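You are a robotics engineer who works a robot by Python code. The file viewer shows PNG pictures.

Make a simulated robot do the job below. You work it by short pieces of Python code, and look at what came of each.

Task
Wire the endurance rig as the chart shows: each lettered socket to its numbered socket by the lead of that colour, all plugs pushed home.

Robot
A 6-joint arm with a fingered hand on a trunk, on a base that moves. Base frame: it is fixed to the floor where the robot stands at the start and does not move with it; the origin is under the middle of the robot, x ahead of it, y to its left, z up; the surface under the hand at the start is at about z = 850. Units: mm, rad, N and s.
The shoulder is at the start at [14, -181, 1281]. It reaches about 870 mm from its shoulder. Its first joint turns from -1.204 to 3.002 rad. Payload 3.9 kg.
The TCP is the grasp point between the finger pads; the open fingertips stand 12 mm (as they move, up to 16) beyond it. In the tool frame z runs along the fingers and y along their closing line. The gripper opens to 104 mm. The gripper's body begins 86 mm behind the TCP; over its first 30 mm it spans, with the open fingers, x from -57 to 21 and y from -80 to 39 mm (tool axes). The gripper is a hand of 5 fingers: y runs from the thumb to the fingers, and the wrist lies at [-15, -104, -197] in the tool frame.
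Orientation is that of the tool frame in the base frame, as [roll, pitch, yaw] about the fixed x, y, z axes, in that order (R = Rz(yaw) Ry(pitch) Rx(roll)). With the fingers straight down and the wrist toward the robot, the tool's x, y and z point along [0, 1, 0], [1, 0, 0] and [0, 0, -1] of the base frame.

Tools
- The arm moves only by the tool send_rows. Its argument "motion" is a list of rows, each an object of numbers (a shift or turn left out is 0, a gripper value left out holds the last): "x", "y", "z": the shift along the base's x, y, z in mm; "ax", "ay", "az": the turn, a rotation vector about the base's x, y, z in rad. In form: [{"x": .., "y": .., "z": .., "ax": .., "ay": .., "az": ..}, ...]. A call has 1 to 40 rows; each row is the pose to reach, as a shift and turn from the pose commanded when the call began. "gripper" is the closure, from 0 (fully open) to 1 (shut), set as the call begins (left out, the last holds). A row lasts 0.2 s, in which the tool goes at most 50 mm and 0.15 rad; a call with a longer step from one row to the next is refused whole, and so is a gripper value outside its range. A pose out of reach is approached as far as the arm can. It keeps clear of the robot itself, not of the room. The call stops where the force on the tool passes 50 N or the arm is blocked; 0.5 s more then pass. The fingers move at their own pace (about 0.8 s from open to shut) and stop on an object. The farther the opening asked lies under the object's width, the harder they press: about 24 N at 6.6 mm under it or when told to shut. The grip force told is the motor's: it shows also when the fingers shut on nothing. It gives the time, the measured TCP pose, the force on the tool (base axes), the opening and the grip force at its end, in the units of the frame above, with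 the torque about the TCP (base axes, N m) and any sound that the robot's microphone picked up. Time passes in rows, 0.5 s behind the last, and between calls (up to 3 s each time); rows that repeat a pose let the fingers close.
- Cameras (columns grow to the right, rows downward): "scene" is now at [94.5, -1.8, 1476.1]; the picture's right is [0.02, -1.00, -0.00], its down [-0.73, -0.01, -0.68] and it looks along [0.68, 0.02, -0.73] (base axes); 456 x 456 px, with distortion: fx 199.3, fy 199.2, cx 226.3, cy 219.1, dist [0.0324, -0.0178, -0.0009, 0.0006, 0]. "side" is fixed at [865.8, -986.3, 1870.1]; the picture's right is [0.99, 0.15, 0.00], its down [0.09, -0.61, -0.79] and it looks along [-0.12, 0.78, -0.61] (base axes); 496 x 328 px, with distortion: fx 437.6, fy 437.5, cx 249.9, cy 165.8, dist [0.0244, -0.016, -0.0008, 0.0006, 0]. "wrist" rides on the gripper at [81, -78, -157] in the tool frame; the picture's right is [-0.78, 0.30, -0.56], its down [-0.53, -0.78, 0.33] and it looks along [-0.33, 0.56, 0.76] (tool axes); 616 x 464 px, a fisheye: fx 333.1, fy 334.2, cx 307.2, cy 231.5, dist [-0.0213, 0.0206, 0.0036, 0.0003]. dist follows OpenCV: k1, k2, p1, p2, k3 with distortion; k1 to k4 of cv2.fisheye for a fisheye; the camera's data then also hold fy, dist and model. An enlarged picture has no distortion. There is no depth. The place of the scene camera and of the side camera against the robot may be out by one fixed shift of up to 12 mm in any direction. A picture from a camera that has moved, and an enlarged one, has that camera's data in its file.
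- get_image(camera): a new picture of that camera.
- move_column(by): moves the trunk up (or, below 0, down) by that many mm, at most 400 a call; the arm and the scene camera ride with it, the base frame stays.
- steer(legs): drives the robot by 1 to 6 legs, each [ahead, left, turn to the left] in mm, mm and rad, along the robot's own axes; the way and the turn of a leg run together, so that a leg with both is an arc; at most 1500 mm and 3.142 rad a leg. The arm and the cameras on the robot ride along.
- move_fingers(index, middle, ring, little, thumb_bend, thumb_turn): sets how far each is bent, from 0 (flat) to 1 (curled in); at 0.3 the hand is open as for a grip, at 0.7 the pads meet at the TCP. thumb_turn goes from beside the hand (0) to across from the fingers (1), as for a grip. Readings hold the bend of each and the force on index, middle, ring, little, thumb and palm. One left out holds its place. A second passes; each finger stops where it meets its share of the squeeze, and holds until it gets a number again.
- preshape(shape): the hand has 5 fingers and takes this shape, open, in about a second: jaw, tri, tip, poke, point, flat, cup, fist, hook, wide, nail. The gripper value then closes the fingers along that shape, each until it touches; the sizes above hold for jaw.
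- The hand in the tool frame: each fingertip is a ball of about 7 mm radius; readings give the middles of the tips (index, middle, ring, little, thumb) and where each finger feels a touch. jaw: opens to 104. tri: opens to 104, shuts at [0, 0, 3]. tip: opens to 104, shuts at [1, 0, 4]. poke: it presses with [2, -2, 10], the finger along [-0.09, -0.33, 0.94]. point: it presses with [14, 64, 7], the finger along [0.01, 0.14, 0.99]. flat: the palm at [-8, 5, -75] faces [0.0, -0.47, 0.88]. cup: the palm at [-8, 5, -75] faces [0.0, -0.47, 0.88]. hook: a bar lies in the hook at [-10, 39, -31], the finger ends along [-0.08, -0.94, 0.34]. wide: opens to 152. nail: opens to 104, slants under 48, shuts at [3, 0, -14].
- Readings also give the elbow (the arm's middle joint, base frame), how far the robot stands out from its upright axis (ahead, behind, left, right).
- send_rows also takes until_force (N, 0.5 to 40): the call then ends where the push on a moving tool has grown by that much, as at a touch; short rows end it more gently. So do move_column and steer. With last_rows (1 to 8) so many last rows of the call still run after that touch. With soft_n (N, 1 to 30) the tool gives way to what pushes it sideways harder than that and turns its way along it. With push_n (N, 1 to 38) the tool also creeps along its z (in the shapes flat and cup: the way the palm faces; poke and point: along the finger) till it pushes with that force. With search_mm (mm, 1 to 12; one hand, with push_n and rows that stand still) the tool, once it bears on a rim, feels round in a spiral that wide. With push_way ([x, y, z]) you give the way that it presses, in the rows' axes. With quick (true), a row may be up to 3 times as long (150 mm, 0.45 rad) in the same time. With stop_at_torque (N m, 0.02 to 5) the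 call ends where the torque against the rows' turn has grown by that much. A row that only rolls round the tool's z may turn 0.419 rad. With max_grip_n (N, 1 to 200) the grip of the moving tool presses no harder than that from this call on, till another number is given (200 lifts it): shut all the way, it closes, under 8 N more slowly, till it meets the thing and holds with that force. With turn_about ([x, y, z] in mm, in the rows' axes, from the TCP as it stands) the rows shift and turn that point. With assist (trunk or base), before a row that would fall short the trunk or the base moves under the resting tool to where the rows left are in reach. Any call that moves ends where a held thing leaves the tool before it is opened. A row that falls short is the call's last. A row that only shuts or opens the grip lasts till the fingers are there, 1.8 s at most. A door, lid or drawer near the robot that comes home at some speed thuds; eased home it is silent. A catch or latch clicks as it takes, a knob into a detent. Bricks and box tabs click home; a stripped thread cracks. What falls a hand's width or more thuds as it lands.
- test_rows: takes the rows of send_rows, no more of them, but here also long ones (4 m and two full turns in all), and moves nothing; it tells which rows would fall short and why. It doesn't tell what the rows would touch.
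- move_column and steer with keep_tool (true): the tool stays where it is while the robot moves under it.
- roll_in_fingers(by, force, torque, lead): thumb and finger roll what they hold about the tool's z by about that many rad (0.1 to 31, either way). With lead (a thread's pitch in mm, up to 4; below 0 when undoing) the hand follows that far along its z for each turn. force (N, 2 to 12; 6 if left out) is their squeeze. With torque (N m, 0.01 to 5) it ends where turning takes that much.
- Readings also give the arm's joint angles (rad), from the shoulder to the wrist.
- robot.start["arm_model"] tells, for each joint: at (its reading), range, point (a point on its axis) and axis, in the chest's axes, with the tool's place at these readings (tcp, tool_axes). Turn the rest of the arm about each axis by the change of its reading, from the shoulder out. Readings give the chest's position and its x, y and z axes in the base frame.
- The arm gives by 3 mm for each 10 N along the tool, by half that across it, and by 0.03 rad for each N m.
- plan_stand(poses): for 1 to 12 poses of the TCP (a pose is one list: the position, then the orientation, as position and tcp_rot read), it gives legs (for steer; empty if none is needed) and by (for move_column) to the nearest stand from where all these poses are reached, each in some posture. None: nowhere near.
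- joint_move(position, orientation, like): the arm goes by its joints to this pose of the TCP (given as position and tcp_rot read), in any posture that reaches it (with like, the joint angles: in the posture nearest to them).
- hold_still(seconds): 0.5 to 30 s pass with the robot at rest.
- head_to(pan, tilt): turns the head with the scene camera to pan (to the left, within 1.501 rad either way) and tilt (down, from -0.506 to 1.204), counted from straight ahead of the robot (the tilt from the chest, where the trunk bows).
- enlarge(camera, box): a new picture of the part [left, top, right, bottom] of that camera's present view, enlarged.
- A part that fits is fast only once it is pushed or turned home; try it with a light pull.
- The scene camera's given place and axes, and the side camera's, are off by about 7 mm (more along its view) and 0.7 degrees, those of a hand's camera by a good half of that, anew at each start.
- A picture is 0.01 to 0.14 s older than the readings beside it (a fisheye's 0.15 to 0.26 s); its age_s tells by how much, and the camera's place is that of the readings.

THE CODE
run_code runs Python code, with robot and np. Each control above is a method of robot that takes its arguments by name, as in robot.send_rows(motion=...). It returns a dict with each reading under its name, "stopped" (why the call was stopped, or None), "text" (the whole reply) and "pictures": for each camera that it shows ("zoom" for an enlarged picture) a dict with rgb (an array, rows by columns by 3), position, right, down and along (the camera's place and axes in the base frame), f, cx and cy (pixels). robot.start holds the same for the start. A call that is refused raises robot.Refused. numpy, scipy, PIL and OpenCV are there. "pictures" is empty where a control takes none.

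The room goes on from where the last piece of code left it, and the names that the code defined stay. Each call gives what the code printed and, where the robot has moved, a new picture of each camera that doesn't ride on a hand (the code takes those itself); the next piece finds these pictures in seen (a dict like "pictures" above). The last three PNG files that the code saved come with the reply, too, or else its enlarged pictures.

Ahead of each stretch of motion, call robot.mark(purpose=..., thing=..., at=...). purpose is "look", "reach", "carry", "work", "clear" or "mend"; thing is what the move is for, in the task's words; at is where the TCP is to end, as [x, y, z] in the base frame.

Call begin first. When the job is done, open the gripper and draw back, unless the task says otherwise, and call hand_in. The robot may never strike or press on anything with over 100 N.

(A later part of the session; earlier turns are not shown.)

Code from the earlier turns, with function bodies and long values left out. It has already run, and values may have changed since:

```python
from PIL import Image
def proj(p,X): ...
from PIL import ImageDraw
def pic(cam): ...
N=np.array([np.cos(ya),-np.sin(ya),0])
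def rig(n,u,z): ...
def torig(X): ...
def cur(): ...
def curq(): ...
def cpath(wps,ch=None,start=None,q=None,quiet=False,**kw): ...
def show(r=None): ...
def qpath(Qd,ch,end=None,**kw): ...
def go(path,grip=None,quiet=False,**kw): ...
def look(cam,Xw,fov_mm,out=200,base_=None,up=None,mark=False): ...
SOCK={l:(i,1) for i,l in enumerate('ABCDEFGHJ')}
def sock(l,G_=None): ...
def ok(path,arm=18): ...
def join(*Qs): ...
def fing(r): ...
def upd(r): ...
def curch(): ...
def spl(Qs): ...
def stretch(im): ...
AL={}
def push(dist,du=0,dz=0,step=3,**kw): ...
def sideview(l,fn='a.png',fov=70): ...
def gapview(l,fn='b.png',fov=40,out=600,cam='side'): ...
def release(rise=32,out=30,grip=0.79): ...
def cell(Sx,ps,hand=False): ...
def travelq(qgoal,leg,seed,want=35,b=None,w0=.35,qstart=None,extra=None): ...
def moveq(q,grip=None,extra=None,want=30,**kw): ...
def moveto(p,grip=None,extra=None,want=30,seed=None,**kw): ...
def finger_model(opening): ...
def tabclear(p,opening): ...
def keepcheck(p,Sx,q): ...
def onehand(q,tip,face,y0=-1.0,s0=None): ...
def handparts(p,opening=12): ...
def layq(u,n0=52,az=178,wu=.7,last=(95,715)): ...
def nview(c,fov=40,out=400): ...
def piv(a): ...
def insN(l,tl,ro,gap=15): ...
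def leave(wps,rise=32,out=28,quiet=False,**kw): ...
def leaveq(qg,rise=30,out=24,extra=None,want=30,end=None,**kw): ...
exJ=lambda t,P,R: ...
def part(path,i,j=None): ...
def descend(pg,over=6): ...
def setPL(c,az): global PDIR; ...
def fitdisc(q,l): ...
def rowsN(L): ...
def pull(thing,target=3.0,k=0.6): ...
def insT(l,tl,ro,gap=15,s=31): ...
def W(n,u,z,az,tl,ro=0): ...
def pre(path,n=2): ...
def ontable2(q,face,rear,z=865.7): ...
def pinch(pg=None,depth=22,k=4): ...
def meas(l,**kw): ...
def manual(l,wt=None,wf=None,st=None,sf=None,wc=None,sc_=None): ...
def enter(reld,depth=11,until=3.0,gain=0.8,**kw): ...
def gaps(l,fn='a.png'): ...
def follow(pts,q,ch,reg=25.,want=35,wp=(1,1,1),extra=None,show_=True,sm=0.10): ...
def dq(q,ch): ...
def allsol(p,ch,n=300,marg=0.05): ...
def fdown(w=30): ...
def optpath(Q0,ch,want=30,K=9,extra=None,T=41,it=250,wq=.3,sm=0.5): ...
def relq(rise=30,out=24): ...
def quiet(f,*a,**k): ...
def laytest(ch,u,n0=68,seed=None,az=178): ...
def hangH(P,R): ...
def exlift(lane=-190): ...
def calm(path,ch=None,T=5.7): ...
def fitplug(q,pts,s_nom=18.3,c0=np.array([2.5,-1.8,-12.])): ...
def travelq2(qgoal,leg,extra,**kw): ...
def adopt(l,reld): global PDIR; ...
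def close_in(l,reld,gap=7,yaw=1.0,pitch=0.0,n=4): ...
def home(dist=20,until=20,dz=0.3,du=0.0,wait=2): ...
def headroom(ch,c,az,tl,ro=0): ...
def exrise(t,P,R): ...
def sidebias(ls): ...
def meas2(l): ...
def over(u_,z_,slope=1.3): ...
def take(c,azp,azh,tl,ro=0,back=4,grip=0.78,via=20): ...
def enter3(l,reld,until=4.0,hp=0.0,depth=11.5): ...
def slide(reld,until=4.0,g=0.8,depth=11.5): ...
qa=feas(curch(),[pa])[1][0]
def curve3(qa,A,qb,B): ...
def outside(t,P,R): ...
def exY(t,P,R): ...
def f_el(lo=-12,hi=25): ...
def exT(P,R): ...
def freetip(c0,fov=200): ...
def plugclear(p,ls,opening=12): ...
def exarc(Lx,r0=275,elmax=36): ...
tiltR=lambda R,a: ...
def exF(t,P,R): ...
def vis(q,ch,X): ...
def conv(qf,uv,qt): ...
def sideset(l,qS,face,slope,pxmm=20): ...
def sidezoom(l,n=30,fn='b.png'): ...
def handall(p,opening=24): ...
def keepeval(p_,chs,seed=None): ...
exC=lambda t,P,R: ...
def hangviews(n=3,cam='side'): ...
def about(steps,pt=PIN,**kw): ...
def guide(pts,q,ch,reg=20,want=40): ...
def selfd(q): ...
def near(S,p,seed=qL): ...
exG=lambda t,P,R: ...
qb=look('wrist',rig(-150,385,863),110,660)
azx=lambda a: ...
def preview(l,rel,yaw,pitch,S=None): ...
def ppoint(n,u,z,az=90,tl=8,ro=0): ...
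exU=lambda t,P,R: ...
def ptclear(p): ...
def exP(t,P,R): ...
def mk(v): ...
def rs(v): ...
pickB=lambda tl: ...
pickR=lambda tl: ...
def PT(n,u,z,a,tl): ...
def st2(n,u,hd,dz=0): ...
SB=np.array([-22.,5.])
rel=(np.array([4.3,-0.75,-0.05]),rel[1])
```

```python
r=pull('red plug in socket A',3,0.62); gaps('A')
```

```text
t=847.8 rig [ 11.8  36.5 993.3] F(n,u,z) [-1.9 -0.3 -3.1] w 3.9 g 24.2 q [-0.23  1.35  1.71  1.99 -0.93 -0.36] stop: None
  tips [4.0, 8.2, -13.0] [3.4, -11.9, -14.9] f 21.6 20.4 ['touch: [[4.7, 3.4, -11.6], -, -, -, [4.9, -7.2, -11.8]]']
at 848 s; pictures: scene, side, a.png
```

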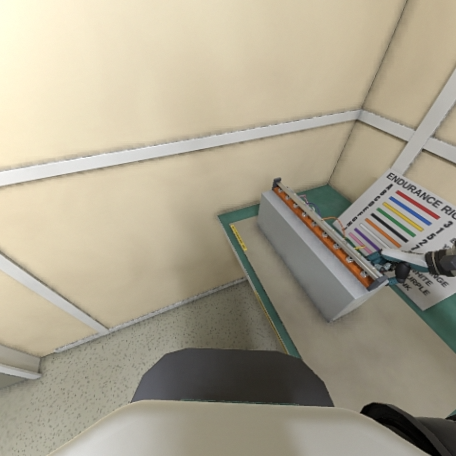

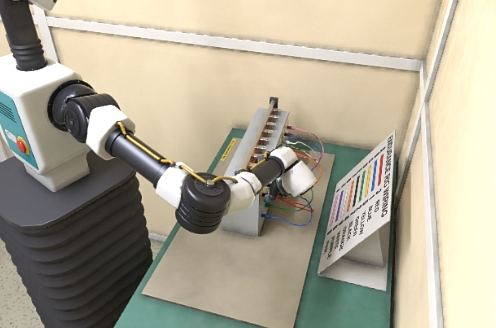

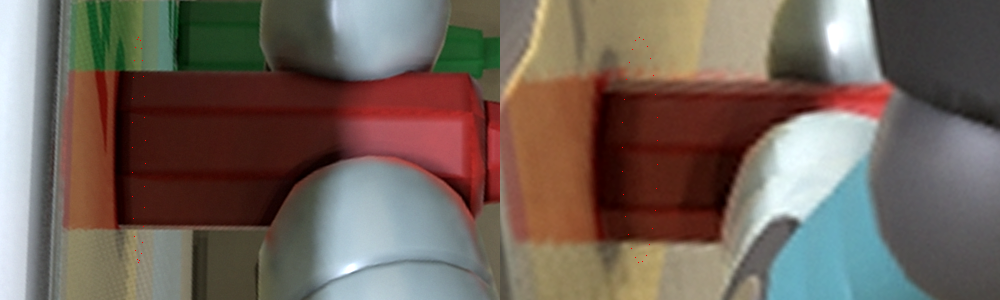

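```python
ch=curch(); pp,R_=cur(); up=-R_[:,2]
wps=[(pp+up*13+N*7,tiltR(R_,1)),(pp+up*30+N*22,tiltR(R_,3))]
p1=ok(cpath(wps))
LS=list('ABCDEFGHJ123456789')
q=p1[2][-1]
for pt in [(55,30,1100),(40,10,1170)]:
    q=follow([pt],q,ch,extra=azx(180))[-1]
qq=q
for pts in [[(-20,-40,1200),(-100,-110,1190),(-150,-170,1170)],[(-20,10,1220),(-120,0,1230),(-220,0,1220)],[(30,-60,1190),(0,-160,1170),(-60,-260,1140)]]:
    Q=follow(pts,qq,ch,reg=25)
    print('   vis',[vis(Q[-1],ch,sock(l)) for l in LS])
```

```text
rows 5 arm 68 rig@0 | hand 18 rig@0 | marg 0.81 j4@4 | smin 0.13@0 | dq 0.09 | err 0.000 | q [-0.01  1.25  1.53  1.96 -1.2  -0.38]
[  55.   30. 1100.] az -173 el  -0 z [-0.4 -0.1 -0.9] [ 0.07  1.41  1.59  2.03 -1.31 -0.35] (109, 'bar', 5) [0.11]
[  40.   11. 1169.] az -170 el   6 z [-0.5 -0.2 -0.8] [ 0.21  1.46  1.56  2.14 -1.54 -0.27] (143, 'bar', 5) [0.1]
[ -20.  -39. 1200.] az -155 el  15 z [-0.5 -0.5 -0.7] [ 0.23  1.5   1.67  2.29 -1.81 -0.24] (116, 'bar', 5) [0.1]
[-103. -102. 1185.] az -142 el  39 z [-0.5 -0.7 -0.4] [-0.04  1.56  1.81  2.57 -1.92 -0.24] (56, 'bar', 5) [0.1]
[-159. -158. 1161.] az -126 el  51 z [-0.4 -0.9 -0.2] [-0.28  1.58  2.    2.61 -1.93 -0.35] (59, 'bar', 5) [0.1]
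   vis [44, 27, 3, -15, -20, -8, 7, 24, 33, 69, 66, 54, 32, 13, -1, -6, -1, 11]
[ -20.   10. 1220.] az -158 el   9 z [-0.5 -0.3 -0.8] [ 0.3   1.5   1.7   2.3  -1.63 -0.24] (146, 'bar', 5) [0.1]
[-120.    0. 1230.] az -141 el  16 z [-0.5 -0.4 -0.7] [ 0.3   1.44  1.91  2.48 -1.67 -0.21] (127, 'bar', 5) [0.14]
[-219.   -0. 1220.] az -126 el  22 z [-0.6 -0.5 -0.6] [ 0.25  1.28  2.11  2.58 -1.58 -0.2 ] (134, 'bar', 5) [0.19]
   vis [43, 43, 38, 39, 44, 52, 63, 53, 45, 54, 56, 56, 55, 51, 51, 54, 60, 68]
[  30.  -59. 1189.] az -162 el  14 z [-0.5 -0.4 -0.7] [ 0.25  1.48  1.51  2.18 -1.88 -0.27] (142, 'bar', 5) [0.1]
[   1. -131. 1145.] az  177 el  48 z [-0.9 -0.3 -0.2] [-0.23  1.53  1.19  2.65 -1.96 -0.25] (116, 'rig', 5) [0.09]
[ -65. -229. 1085.] az -170 el  59 z [-0.8 -0.6 -0. ] [-0.65  1.55  1.35  2.64 -1.99 -0.6 ] (142, 'chart', 4) [0.09]
   vis [-18, -3, 15, 33, 51, 68, 84, 100, 114, -2, -23, -17, 4, 20, 36, 51, 66, 81]
at 848 s; pictures: none, as the robot has not moved
```

```python
q=p1[2][-1]
G=follow([(52,31,1085),(44,15,1160)],q,ch,extra=azx(180))
pth=ok(qpath(join(p1[2],spl(np.vstack([q,G]))),ch))
pth[0][0],pth[1][0]=cur()
for i in range(len(pth[0])):
    p_=(pth[0][i],pth[1][i]); pc=plugclear(p_,['A','B'],16); print(i,torig(p_[0]).round(0),[pc[k][0] for k in pc],handparts(p_,16)[0][1])
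robot.mark(purpose='clear',thing='red plug in socket A',at=pth[0][-1].tolist())
r=go(pre(pth,2),grip=0.85); fing(r)
upd(robot.hold_still(seconds=0.5))
qa=look('wrist',rig(20,130,965),300,900); qb=look('wrist',rig(20,330,965),300,900)
Image.fromarray(np.hstack([stretch(qa['rgb']),stretch(qb['rgb'])])).save('a.png')
```

```text
[  52.   31. 1085.] az -174 el   1 z [-0.5 -0.1 -0.9] [ 0.05  1.38  1.58  2.01 -1.29 -0.36] (98, 'bar', 5) [0.12]
[  44.   16. 1159.] az -171 el   5 z [-0.5 -0.2 -0.8] [ 0.19  1.46  1.57  2.12 -1.5  -0.28] (139, 'bar', 5) [0.1]
rows 9 arm 68 rig@0 | hand 18 rig@0 | marg 0.51 j4@8 | smin 0.10@7 | dq 0.12 | err 0.000 | q [ 0.19  1.46  1.57  2.12 -1.5  -0.28]
Traceback (most recent call last):
  File "code495", line 6, in <module>
    p_=(pth[0][i],pth[1][i]); pc=plugclear(p_,['A','B'],16); print(i,torig(p_[0]).round(0),[pc[k][0] for k in pc],handparts(p_,16)[0][1])
                                 ~~~~~~~~~^^^^^^^^^^^^^^^^^
  File "code279", line 5, in plugclear
    s=torig(sock(l)); rad=np.hypot(Pw[:,1]-s[1],Pw[:,2]-s[2])
            ~~~~^^^
  File "code39", line 7, in sock
    G_=G if G_ is None else G_; i,up_=SOCK[l]; u=G_[2]+G_[3]*i; return rig(G_[0]+G_[1]*(u-228),u,G_[4+up_])
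                                                 ~~^^^
IndexError: index 2 is out of bounds for axis 0 with size 2
at 848 s; pictures: none, as the robot has not moved
```

```python
GG=G
cands={k:v for k,v in globals().items() if isinstance(v,(np.ndarray,list,tuple)) and np.shape(v)==(6,) and np.asarray(v).dtype!=object and np.issubdtype(np.asarray(v).dtype,np.number) and 900<float(v[4])<1010} if False else {}
for k,v in list(globals().items()):
    if isinstance(v,np.ndarray) and v.ndim==1 and v.size>=6 and np.issubdtype(v.dtype,np.number) and 900<v[4]<1010: print(k,v)
print(SOCK)
G=np.array([0.,0.,37.,48.,919.4,1004.4])
print(torig(sock('A')),torig(sock('1')),torig(sock('J')))
for i in range(len(pth[0])):
    p_=(pth[0][i],pth[1][i]); pc=plugclear(p_,['A','B'],16); print(i,torig(p_[0]).round(0),[pc[k][0] for k in pc],handparts(p_,16)[0][1])
```

```text
{'A': (0, 1), 'B': (1, 1), 'C': (2, 1), 'D': (3, 1), 'E': (4, 1), 'F': (5, 1), 'G': (6, 1), 'H': (7, 1), 'J': (8, 1), '1': (0, 0), '2': (1, 0), '3': (2, 0), '4': (3, 0), '5': (4, 0), '6': (5, 0), '7': (6, 0), '8': (7, 0), '9': (8, 0)}
[   0.    37.  1004.4] [  0.   37.  919.4] [   0.   421.  1004.4]
0 [ 12.  36. 993.] [1.2, 2.9] 4.2
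1 [  20.   37. 1001.] [3.9, 6.7] 12.6
2 [  32.   37. 1010.] [13.4, 16.9] 25.2
3 [  48.   37. 1023.] [29.0, 33.2] 41.3
4 [  51.   34. 1060.] [61.8, 65.9] 51.2
5 [  52.   29. 1097.] [95.6, 100.1] 72.8
6 [  50.   23. 1127.] [124.0, 128.8] 90.7
7 [  47.   18. 1148.] [143.5, 148.4] 101.7
8 [  44.   16. 1159.] [154.2, 159.3] 106.0
at 848 s; pictures: none, as the robot has not moved
```

```python
robot.mark(purpose='clear',thing='red plug in socket A',at=pth[0][-1].tolist())
r=go(pre(pth,2),grip=0.85); fing(r)
upd(robot.hold_still(seconds=0.5))
qa=look('wrist',rig(20,130,965),300,800); qb=look('wrist',rig(20,330,965),300,800)
Image.fromarray(np.hstack([stretch(qa['rgb']),stretch(qb['rgb'])])).save('a.png')
```

```text
t=851.8 rig [  46.8   16.6 1158.9] F(n,u,z) [-0.2 -0.   0.2] w 15.0 g 0.1 q [ 0.2   1.45  1.57  2.11 -1.5  -0.28] stop: None
  tips [3.5, 14.8, -13.4] [3.1, -16.2, -14.3] f 0.1 0.0 []
at 852 s; pictures: scene, side, a.png
```

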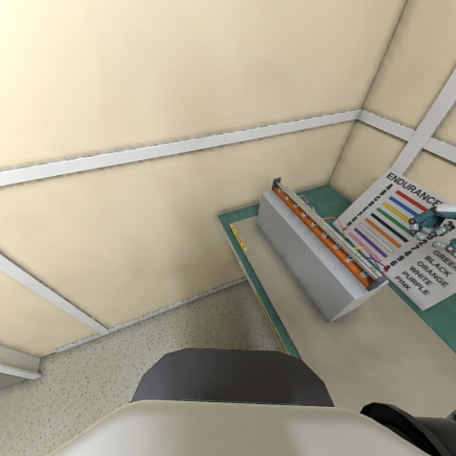

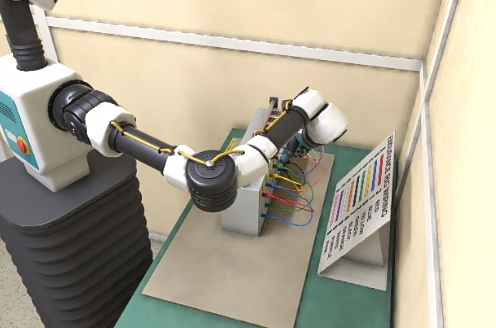

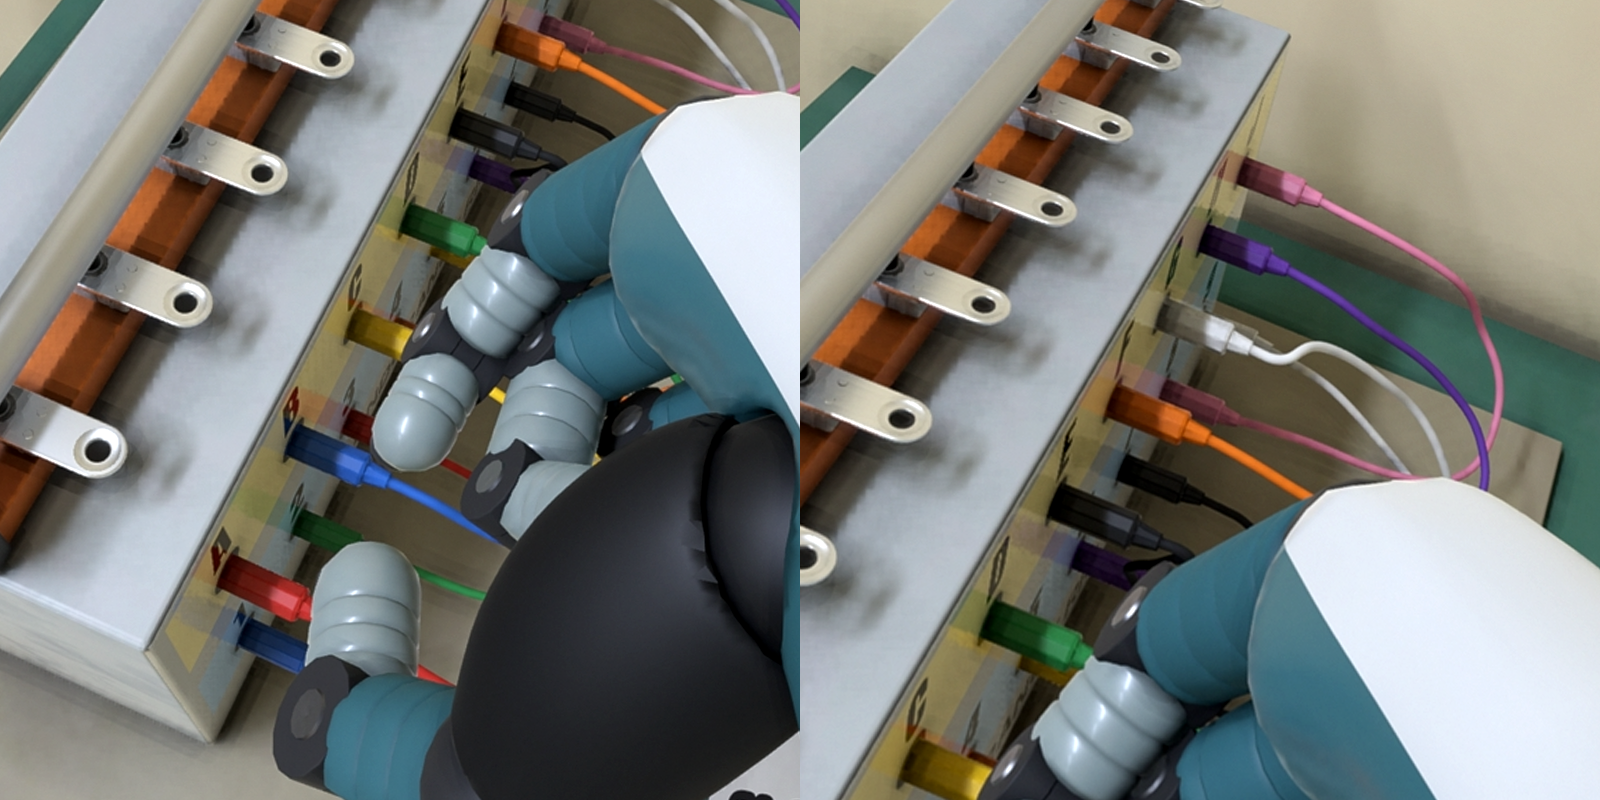

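```python
def sheet(cam,fn):
    b=pic(cam); ims=[]
    for l in LS:
        c=sock(l)+N*8; d=c-b['position']; d/=np.linalg.norm(d); up_=np.cross(N,d); up_*=np.sign(np.cross(d,up_)@N)
        q=look(cam,c,44,260,b,up=up_); im=Image.fromarray(stretch(q['rgb'][40:220])); dr=ImageDraw.Draw(im); dr.rectangle([0,0,16,14],fill=(0,0,0)); dr.text((4,1),l,fill=(255,255,0))
        ims.append(np.array(im))
    Image.fromarray(np.vstack([np.hstack(ims[i:i+6]) for i in (0,6,12)])).save(fn)
sheet('wrist','a.png')
```

```text
at 852 s; pictures: a.png
```

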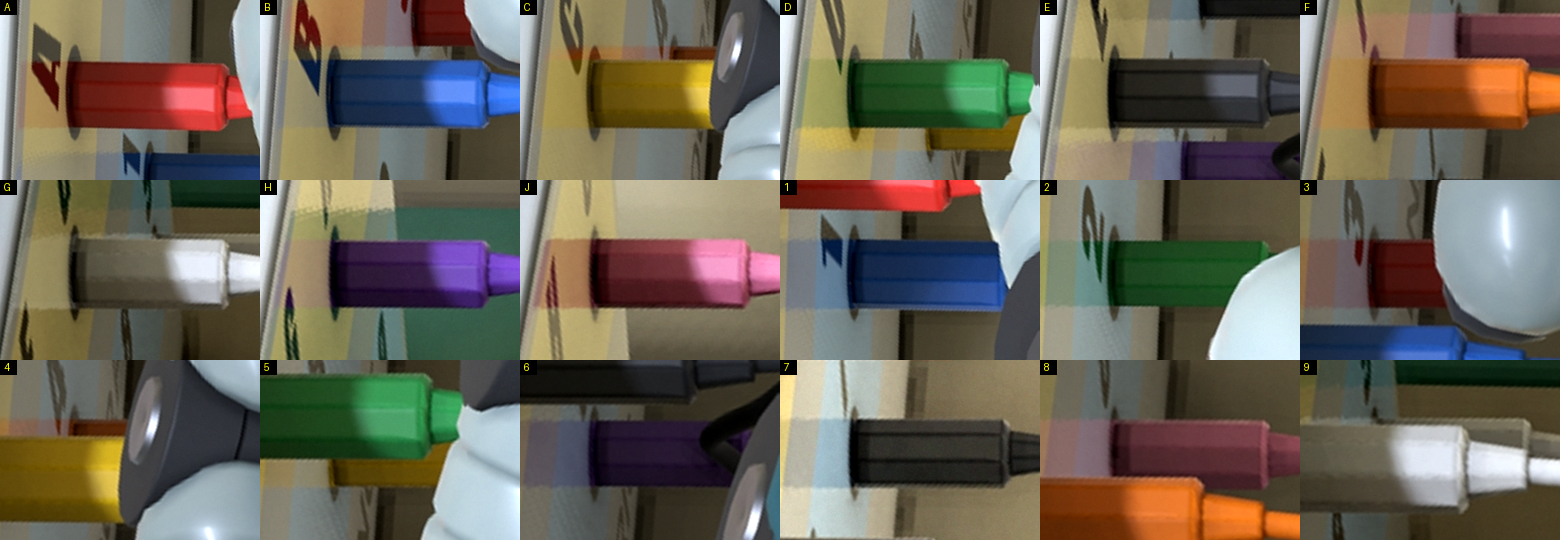

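```python
ch=curch(); q=curq()
Gd=follow([(-20,10,1215),(-120,0,1235),(-220,0,1225)],q,ch,reg=25)
pth=ok(qpath(spl(np.vstack([q,Gd])),ch))
print([round(handall((pth[0][i],pth[1][i]),104)['rig'][0]) for i in range(len(pth[0]))])
robot.mark(purpose='clear',thing='endurance rig',at=pth[0][-1].tolist())
r=go(pth,grip=0.0); fing(r)
sheet('side','a.png')
qs=look('side',rig(50,215,950),520,1000); Image.fromarray(qs['rgb']).save('b.png')
```

```text
[ -20.   10. 1215.] az -158 el   8 z [-0.5 -0.3 -0.8] [ 0.29  1.5   1.71  2.29 -1.63 -0.25] (141, 'bar', 5) [0.1]
[-120.    0. 1235.] az -140 el  15 z [-0.5 -0.4 -0.7] [ 0.31  1.46  1.92  2.49 -1.67 -0.22] (133, 'bar', 5) [0.13]
[-219.   -0. 1225.] az -125 el  21 z [-0.6 -0.5 -0.6] [ 0.27  1.29  2.13  2.59 -1.58 -0.21] (141, 'bar', 5) [0.19]
rows 11 arm 151 bar@10 | hand 132 bar@5 | marg 0.27 j3@10 | smin 0.10@2 | dq 0.08 | err 0.000 | q [ 0.27  1.29  2.13  2.59 -1.58 -0.21]
[115, 123, 138, 158, 172, 182, 185, 182, 179, 173, 171]
t=854.7 rig [-220.    -2.7 1225.7] F(n,u,z) [-0.1 -0.   0. ] w 101.9 g 0.1 q [ 0.26  1.31  2.13  2.6  -1.57 -0.23] stop: None
  tips [-0.4, 58.9, 2.5] [0.0, -59.2, 2.1] f 0.0 0.0 []
at 855 s; pictures: scene, side, a.png, b.png
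```

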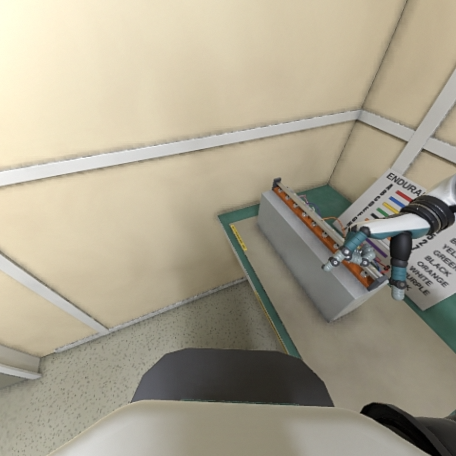

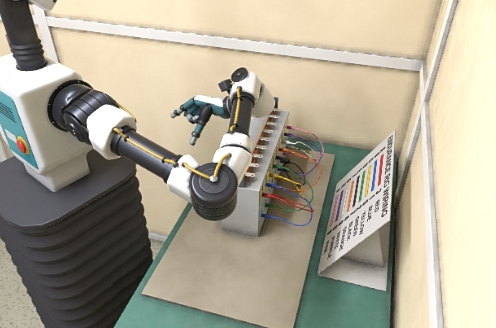

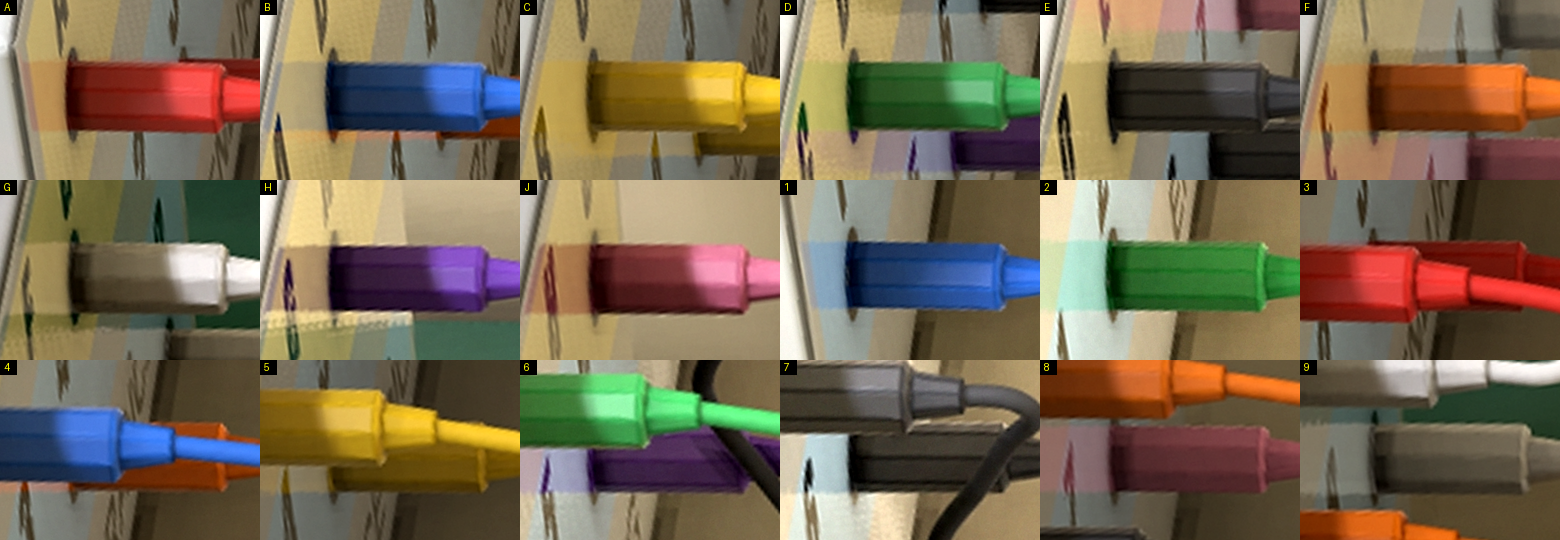

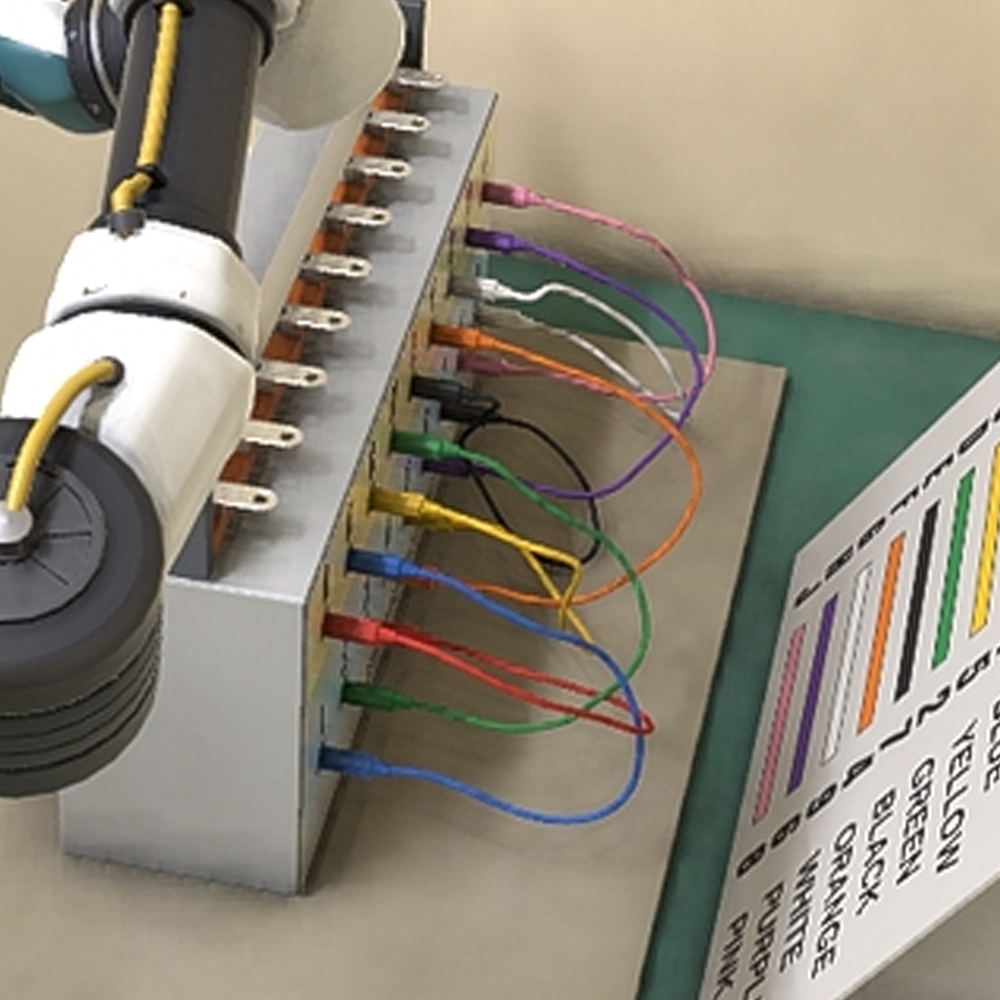

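```python
z=robot.enlarge(camera='side',box=[305,120,415,290])['pictures']['zoom']
Image.fromarray(z['rgb']).rotate(105,expand=True,resample=Image.BICUBIC).save('a.png')
```

```text
at 855 s; pictures: a.png
```

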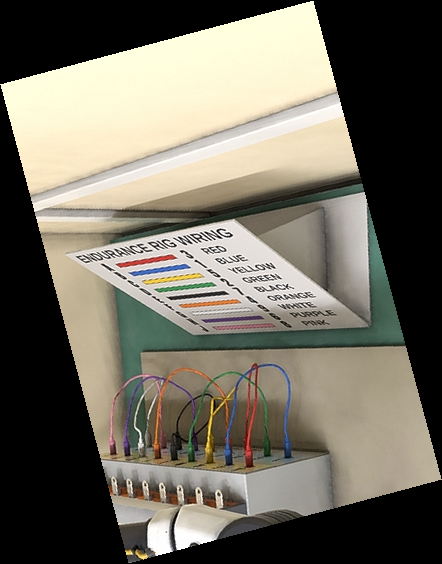

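Request:
hand_in()

```text
Handed in.
```

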